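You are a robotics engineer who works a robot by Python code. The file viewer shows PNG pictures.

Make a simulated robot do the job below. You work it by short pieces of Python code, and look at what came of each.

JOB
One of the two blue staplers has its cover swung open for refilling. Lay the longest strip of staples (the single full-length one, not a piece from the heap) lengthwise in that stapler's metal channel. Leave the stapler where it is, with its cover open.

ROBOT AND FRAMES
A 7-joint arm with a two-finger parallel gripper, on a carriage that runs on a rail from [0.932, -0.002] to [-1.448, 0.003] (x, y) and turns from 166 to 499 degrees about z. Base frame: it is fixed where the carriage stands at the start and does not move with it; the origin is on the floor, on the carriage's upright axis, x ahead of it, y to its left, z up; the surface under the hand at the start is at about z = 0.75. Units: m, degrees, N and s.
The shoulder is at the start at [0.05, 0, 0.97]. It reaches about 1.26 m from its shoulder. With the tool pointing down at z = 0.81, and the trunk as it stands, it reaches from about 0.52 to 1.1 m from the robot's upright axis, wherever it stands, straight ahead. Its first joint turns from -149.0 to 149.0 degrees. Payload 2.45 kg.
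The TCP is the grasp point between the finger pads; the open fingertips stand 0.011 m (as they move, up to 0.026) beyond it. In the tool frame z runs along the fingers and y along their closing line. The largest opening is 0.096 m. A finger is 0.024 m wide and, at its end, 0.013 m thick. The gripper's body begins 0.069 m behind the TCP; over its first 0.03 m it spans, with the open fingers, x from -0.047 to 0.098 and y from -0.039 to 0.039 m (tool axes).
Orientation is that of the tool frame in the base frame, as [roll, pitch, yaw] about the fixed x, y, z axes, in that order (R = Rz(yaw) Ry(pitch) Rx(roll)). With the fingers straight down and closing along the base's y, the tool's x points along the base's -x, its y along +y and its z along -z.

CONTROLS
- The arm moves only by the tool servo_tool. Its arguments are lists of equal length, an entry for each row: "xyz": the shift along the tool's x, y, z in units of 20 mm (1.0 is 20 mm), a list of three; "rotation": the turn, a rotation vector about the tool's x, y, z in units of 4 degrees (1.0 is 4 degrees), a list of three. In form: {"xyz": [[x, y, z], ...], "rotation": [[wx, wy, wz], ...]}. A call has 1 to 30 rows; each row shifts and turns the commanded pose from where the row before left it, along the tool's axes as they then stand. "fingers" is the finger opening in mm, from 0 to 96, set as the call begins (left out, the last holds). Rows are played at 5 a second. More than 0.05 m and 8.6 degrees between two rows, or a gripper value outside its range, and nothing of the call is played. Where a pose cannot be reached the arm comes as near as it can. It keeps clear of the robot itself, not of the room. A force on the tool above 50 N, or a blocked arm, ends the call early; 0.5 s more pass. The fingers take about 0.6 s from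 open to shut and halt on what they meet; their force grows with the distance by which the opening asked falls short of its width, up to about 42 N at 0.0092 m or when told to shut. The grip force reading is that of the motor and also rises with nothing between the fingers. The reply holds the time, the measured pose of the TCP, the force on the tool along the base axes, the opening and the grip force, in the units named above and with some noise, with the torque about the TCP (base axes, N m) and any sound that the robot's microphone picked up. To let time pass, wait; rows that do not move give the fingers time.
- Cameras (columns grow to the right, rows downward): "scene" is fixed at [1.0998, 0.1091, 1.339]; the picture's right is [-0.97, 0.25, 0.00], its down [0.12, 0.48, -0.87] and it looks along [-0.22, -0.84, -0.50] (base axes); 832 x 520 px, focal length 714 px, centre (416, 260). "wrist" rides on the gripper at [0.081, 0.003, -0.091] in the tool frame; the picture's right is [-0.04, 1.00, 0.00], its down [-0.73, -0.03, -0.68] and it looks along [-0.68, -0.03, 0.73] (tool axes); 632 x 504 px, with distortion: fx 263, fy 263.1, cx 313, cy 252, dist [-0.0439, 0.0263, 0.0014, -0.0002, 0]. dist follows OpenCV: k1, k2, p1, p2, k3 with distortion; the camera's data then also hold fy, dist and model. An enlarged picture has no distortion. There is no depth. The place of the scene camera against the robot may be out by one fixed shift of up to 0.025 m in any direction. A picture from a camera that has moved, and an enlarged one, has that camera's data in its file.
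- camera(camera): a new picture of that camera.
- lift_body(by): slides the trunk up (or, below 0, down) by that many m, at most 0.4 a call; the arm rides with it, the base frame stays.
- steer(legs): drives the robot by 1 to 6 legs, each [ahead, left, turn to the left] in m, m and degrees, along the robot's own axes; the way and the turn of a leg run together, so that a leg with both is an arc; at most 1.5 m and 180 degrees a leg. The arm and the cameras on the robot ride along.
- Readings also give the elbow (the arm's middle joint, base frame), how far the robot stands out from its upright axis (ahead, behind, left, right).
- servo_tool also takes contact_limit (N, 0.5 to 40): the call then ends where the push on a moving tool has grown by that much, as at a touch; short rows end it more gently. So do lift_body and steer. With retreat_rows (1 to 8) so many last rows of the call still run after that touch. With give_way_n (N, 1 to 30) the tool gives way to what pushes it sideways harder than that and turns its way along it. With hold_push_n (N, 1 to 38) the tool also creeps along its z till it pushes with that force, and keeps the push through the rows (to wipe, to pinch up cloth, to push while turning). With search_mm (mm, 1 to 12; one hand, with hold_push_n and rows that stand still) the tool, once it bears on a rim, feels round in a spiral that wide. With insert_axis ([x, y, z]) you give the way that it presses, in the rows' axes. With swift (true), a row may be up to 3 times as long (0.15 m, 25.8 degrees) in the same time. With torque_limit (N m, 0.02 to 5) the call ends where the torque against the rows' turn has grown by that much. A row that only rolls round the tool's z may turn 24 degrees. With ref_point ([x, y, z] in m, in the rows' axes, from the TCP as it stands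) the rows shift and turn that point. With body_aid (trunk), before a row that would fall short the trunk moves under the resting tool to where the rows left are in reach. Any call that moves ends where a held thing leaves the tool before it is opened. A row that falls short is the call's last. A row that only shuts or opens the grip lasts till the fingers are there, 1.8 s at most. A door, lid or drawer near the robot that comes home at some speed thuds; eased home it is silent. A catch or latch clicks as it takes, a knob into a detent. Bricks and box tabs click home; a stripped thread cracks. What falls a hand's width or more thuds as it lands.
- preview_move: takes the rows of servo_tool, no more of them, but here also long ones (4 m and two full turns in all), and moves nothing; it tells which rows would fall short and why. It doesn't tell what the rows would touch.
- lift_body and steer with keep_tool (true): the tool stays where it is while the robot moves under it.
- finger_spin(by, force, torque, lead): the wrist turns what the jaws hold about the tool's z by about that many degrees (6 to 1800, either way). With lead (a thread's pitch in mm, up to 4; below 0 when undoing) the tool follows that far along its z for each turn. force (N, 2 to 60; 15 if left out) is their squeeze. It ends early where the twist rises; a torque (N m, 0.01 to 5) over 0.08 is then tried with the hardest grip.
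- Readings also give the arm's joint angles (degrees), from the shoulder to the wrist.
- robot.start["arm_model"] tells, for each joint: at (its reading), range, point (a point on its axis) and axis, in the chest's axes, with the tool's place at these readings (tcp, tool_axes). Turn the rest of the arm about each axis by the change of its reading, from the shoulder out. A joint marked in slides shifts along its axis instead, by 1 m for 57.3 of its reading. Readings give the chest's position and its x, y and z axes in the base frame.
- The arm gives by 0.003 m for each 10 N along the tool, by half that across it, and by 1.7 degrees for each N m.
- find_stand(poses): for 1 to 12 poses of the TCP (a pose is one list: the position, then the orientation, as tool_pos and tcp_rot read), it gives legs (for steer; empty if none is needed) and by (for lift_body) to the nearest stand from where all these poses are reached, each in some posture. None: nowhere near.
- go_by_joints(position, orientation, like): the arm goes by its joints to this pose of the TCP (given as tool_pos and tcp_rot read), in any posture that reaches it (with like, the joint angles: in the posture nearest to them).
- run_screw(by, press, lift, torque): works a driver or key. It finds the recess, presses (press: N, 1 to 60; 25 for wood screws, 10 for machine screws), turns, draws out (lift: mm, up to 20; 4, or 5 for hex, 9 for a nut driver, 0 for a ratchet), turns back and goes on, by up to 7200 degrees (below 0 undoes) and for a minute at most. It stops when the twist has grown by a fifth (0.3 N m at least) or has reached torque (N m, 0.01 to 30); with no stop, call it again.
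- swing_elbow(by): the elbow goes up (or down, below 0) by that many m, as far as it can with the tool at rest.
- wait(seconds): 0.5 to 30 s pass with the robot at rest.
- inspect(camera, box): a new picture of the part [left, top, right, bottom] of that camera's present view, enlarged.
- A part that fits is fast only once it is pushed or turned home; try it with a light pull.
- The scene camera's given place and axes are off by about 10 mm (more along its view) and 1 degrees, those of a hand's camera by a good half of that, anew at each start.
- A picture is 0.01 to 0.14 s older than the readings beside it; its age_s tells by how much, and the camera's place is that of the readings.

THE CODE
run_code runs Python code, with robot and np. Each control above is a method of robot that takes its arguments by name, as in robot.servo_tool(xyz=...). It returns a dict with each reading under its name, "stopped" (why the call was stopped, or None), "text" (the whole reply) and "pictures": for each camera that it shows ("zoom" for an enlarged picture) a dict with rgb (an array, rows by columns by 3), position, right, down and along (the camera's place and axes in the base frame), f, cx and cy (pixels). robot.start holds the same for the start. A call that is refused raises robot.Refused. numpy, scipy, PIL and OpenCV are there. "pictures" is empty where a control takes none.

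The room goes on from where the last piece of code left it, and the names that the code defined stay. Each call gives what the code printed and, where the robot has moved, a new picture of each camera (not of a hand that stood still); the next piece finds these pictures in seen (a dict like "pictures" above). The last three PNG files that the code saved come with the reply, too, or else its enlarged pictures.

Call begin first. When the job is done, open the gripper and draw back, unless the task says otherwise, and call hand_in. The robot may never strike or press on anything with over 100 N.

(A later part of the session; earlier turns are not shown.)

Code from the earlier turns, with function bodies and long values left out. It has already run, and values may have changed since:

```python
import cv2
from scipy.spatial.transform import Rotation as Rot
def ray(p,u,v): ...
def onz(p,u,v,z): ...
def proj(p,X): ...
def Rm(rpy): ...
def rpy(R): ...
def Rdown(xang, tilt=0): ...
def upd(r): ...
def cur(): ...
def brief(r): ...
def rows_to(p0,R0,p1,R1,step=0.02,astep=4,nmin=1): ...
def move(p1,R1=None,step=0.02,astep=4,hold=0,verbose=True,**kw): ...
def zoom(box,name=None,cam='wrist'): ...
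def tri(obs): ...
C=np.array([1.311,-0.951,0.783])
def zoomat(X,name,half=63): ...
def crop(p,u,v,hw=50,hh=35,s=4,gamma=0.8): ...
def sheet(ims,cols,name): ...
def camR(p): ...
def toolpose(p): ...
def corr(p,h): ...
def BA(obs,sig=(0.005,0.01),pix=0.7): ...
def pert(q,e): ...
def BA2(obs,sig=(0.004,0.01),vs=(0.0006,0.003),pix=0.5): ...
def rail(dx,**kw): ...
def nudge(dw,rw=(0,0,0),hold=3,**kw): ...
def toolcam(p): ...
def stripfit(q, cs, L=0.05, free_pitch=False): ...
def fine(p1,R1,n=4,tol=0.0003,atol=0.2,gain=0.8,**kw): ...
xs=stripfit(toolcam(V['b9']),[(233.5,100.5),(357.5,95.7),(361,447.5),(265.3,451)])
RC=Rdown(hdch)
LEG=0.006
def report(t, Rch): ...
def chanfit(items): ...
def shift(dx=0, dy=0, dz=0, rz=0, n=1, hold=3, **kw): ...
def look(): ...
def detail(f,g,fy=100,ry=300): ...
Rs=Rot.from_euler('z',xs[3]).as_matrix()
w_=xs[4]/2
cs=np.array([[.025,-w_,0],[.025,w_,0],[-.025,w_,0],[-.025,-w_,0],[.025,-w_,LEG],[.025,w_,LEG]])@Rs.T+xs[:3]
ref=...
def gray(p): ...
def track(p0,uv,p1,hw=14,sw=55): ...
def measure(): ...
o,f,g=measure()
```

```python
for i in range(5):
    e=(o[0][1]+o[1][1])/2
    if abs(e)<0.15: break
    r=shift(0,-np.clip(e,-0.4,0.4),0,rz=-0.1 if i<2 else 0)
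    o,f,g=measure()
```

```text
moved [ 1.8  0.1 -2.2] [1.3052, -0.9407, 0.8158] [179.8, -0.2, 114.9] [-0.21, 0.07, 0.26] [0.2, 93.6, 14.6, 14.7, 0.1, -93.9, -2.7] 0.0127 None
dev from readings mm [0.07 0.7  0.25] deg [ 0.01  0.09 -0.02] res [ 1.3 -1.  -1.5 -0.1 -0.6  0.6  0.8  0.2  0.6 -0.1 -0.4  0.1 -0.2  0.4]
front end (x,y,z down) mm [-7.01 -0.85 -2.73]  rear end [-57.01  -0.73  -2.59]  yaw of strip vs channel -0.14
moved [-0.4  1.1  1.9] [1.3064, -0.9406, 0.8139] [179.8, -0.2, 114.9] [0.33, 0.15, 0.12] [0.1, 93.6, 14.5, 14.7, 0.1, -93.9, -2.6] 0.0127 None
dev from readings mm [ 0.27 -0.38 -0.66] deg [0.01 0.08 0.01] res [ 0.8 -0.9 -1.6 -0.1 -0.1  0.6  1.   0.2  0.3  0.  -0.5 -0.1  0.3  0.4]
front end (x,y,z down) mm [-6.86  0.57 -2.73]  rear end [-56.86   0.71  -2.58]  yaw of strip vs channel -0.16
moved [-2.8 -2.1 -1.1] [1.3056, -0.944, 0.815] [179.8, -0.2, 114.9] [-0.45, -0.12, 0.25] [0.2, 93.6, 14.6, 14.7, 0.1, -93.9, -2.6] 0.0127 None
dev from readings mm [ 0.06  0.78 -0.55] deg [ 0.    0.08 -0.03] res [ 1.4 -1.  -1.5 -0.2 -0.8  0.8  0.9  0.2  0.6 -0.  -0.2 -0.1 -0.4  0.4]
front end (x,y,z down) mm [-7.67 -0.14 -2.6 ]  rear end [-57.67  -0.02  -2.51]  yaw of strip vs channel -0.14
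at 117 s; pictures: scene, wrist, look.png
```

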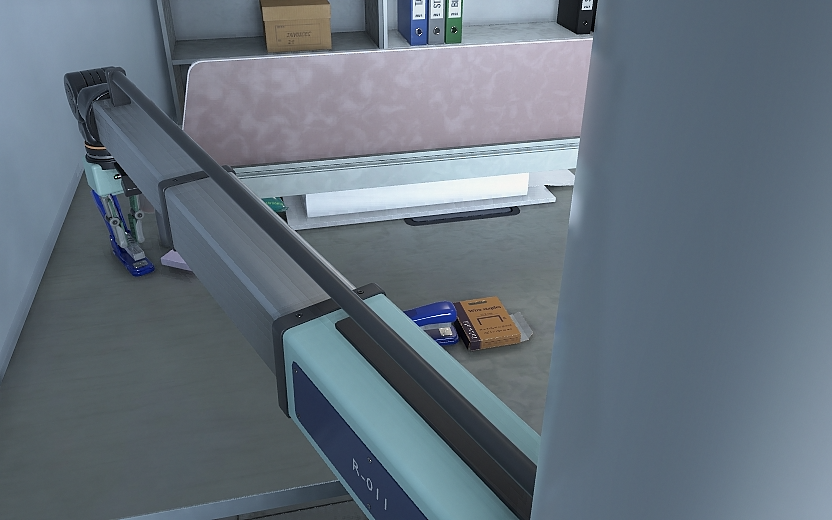

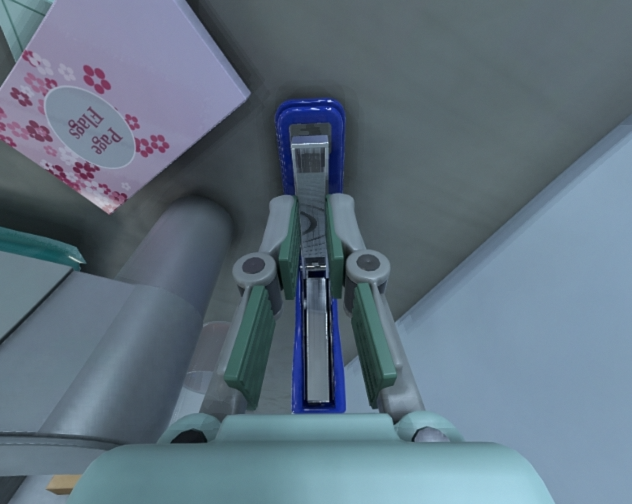

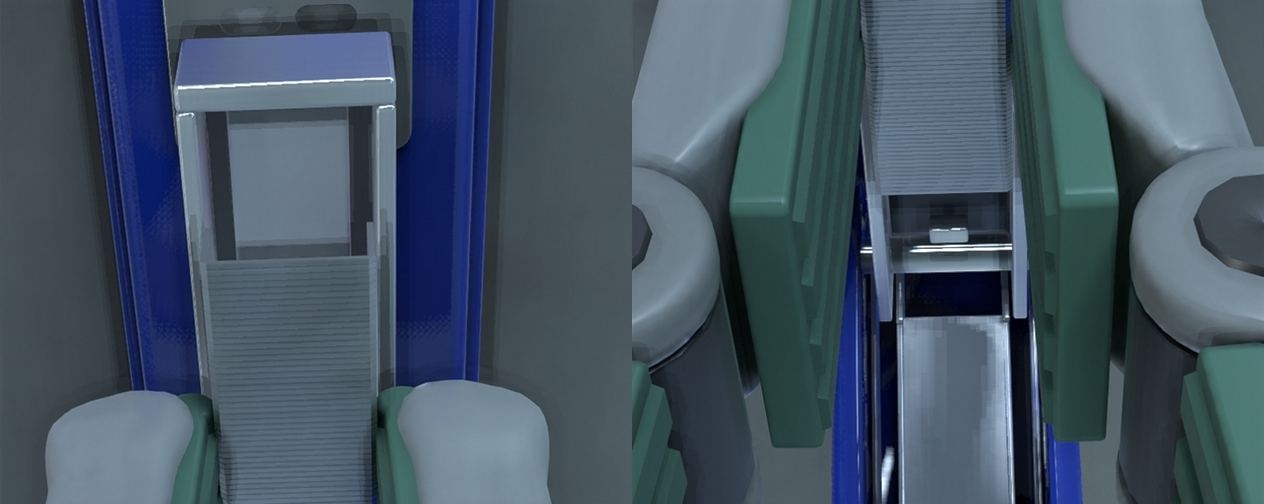

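```python
r=shift(0,0,4.2,n=4,contact_limit=2.5)
o,f,g=measure()
p=zoom([95,215,170,275],'s12',cam='scene')
```

```text
moved [1.5 1.1 3.7] [1.306, -0.9422, 0.8113] [179.8, -0.2, 114.9] [0.01, 0.3, 0.79] [0.2, 93.4, 14.6, 14.7, 0.1, -93.6, -2.6] 0.0127 None
dev from readings mm [0.06 1.14 0.21] deg [ 0.    0.09 -0.04] res [ 1.1 -0.9 -1.7 -0.2 -0.3  0.6  0.9  0.1  0.3 -0.2 -0.1 -0.3 -0.2  0.9]
front end (x,y,z down) mm [-7.64 -0.18  1.88]  rear end [-57.63  -0.05   1.99]  yaw of strip vs channel -0.14
at 119 s; pictures: scene, wrist, look.png, s12.png
```

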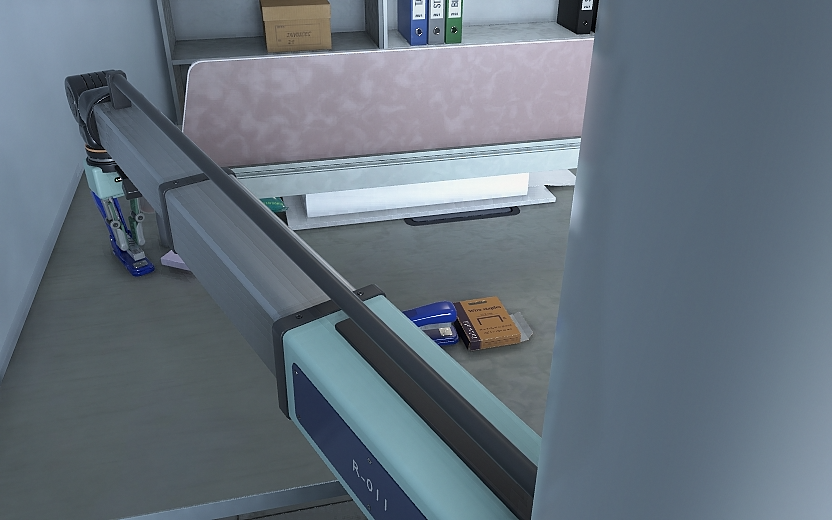

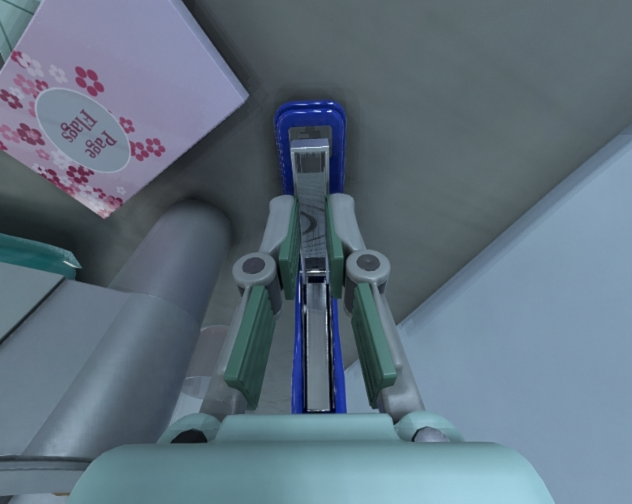

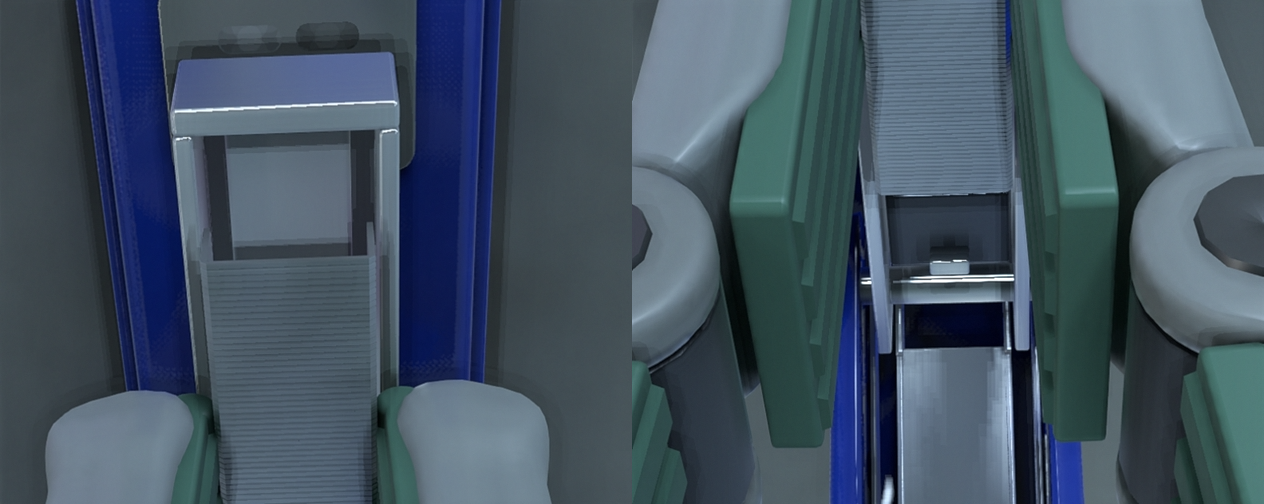

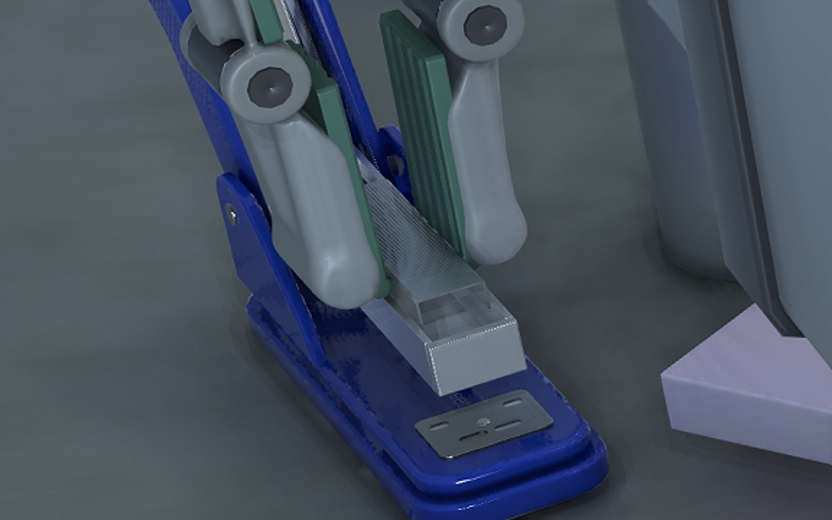

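```python
r=upd(robot.servo_tool(xyz=[[0,0,0]]*6,rotation=[[0,0,0]]*6,fingers=20)); print(r['text'])
f,g=look()
p=zoom([95,215,170,275],'s13',cam='scene')
```

```text
time: 120.6
tool_pos: [1.3056, -0.9432, 0.809]
tcp_rot: [179.8, -0.2, 114.9]
force: [-0.4, -0.2, -0.5]
mean force: [0.15, 0.07, 0.36]
moment: [-0.03, 0.04, 0.01]
grip_width: 0.0197
finger_force: 0.1
joint angles: [0.2, 93.3, 14.6, 14.7, 0.1, -93.6, -2.6]
elbow: [1.2689, -0.8515, 1.0197]
joints allow a turn about the tool's z of: [170.0, -170.0]
trunk travel left (down, up): [-0.475, 0.235]
robot x, y, heading: [0.9202, 0.001, -67.5]
stands out: [1.066, 1.105, 0.267, 2.424]
chest position: [0.918, -0.0012, 0.9699]
chest axes: [[0.3837, -0.9234, 0.0], [0.9234, 0.3837, 0.0], [0.0, 0.0, 1.0]]
at 121 s; pictures: scene, wrist, look.png, s13.png
```

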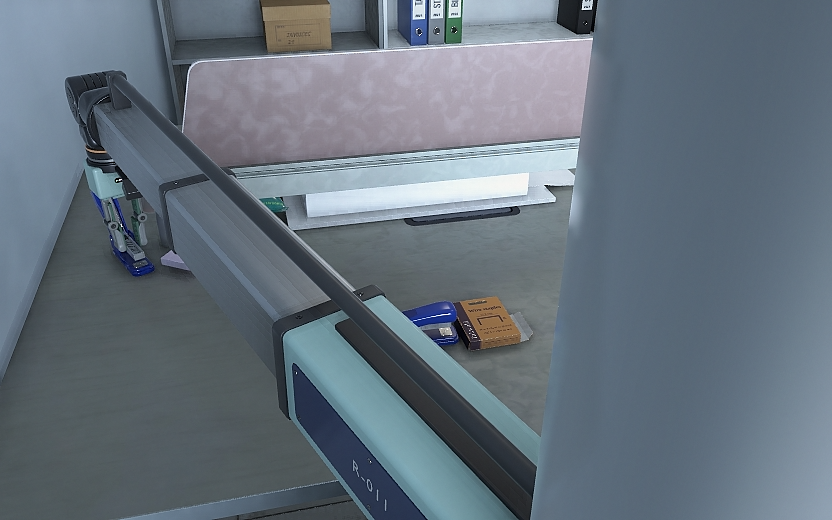

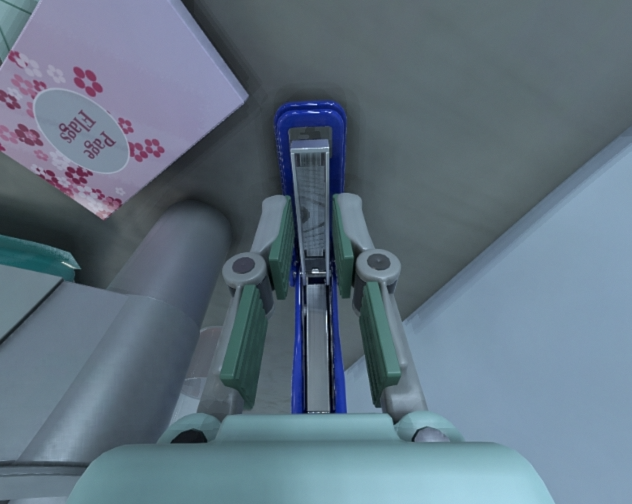

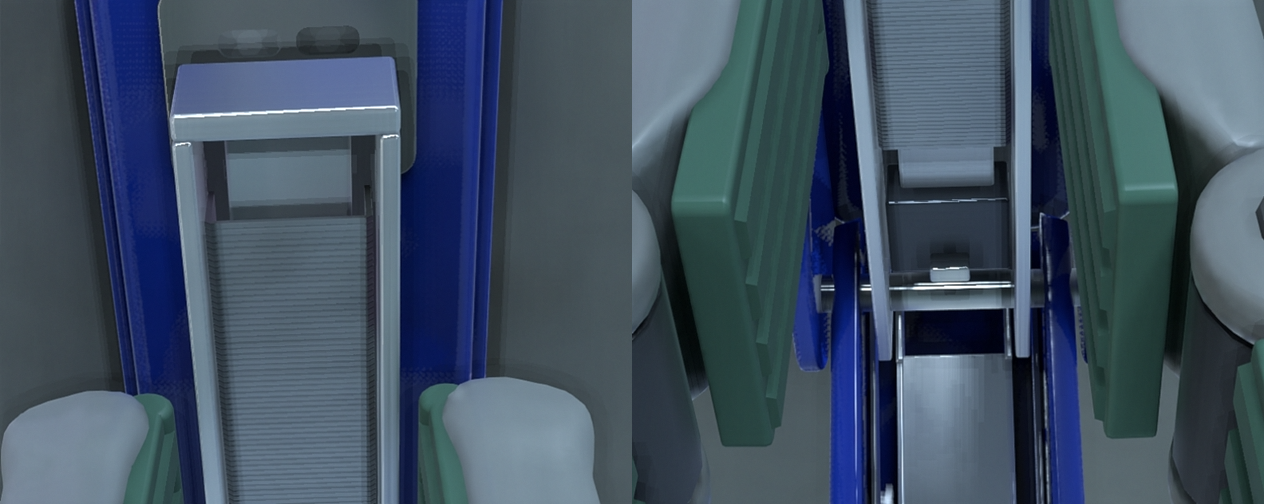

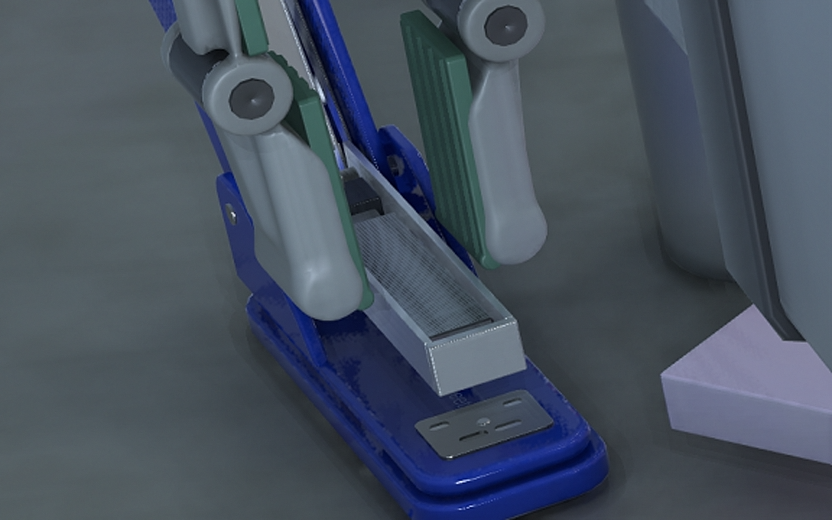

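```python
xs_fin=None
p0,R0=cur()
r=move(p0+[0,0,0.035],R0,step=0.005,verbose=False)
r=move([1.275,-0.875,0.865],RC,step=0.012,hold=2)
r=upd(robot.servo_tool(xyz=[[0,0,0]]*4,rotation=[[0,0,0]]*4,fingers=96))
p=zoomat(C+[0,0,0.005],'e1',65)
r=move([1.16,-0.68,0.97],Rdown(125),hold=2)
p=zoom([60,160,240,290],'e2',cam='scene')
print({k:p[k] for k in ('f','cx','cy')})
p=zoom([105,222,165,280],'e3',cam='scene')
```

```text
{'time': 124.5, 'stopped': None, 'tool_pos': [1.2736, -0.8756, 0.8658], 'tcp_rot': [179.8, -0.1, 114.9], 'force': [0.0, -0.6, 0.6], 'moment': [0.0, 0.0, -0.01], 'grip_width': 0.0197, 'finger_force': 0.1, 'joint angles': [0.5, 97.1, 12.6, 12.7, 0.1, -97.4, -2.9], 'robot x, y, heading': [0.9202, 0.001, -67.5]}
{'time': 129.3, 'stopped': None, 'tool_pos': [1.1614, -0.6797, 0.9713], 'tcp_rot': [-179.8, 0.1, 124.6], 'force': [0.0, 0.3, 0.1], 'moment': [0.0, -0.03, 0.02], 'grip_width': 0.0956, 'finger_force': 0.1, 'joint angles': [3.0, 108.0, 6.9, 7.0, -0.2, -107.9, -15.1], 'robot x, y, heading': [0.9202, 0.001, -67.5]}
{'f': 2857.4, 'cx': 1480.0, 'cy': 400.0}
at 129 s; pictures: scene, wrist, e1.png, e2.png, e3.png
```

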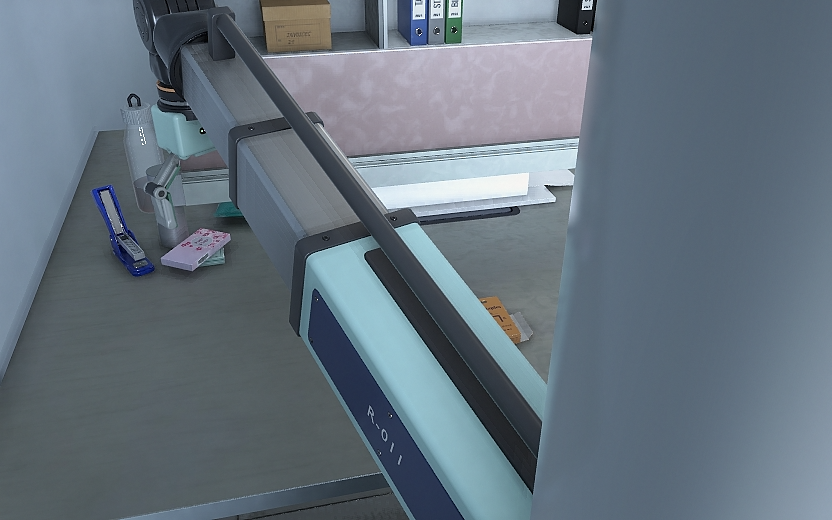

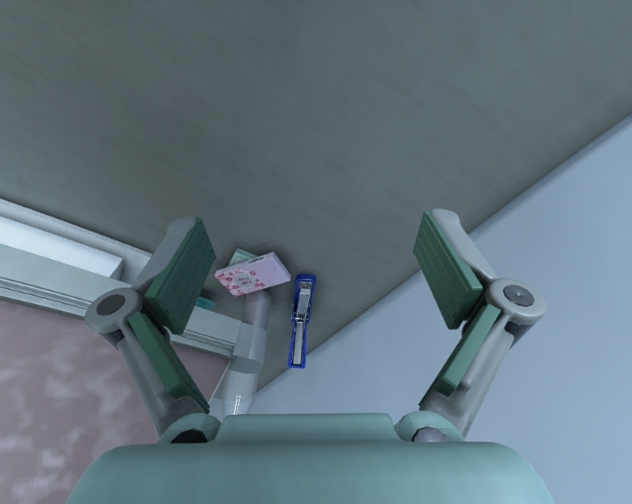

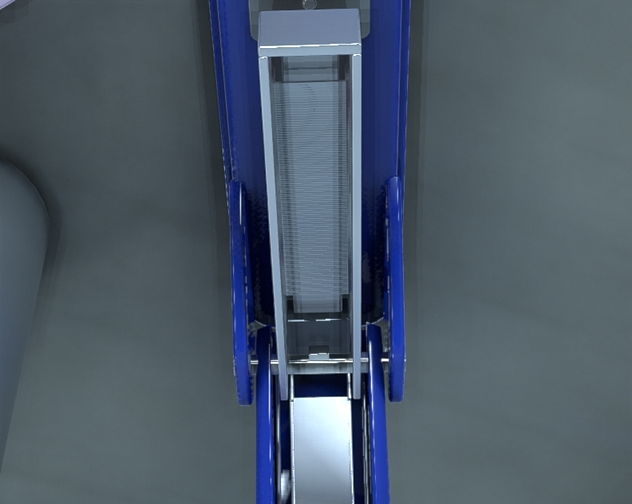

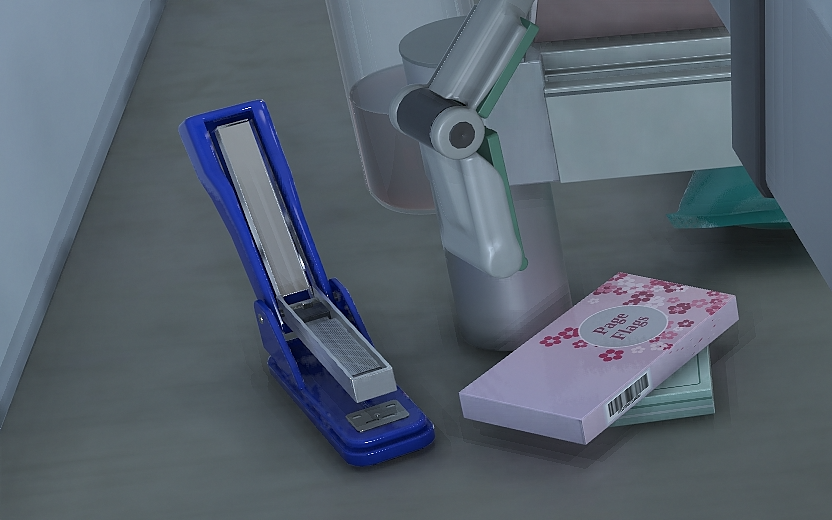

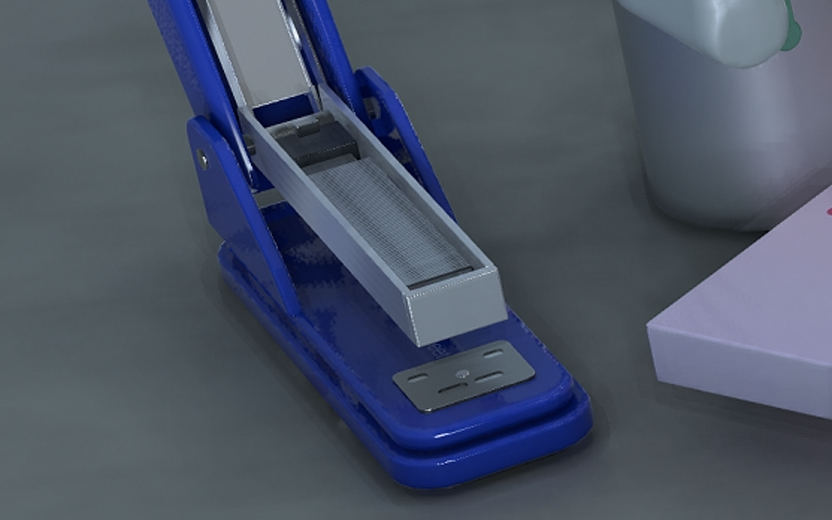

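Request:
hand_in()

```text
Handed in.
```

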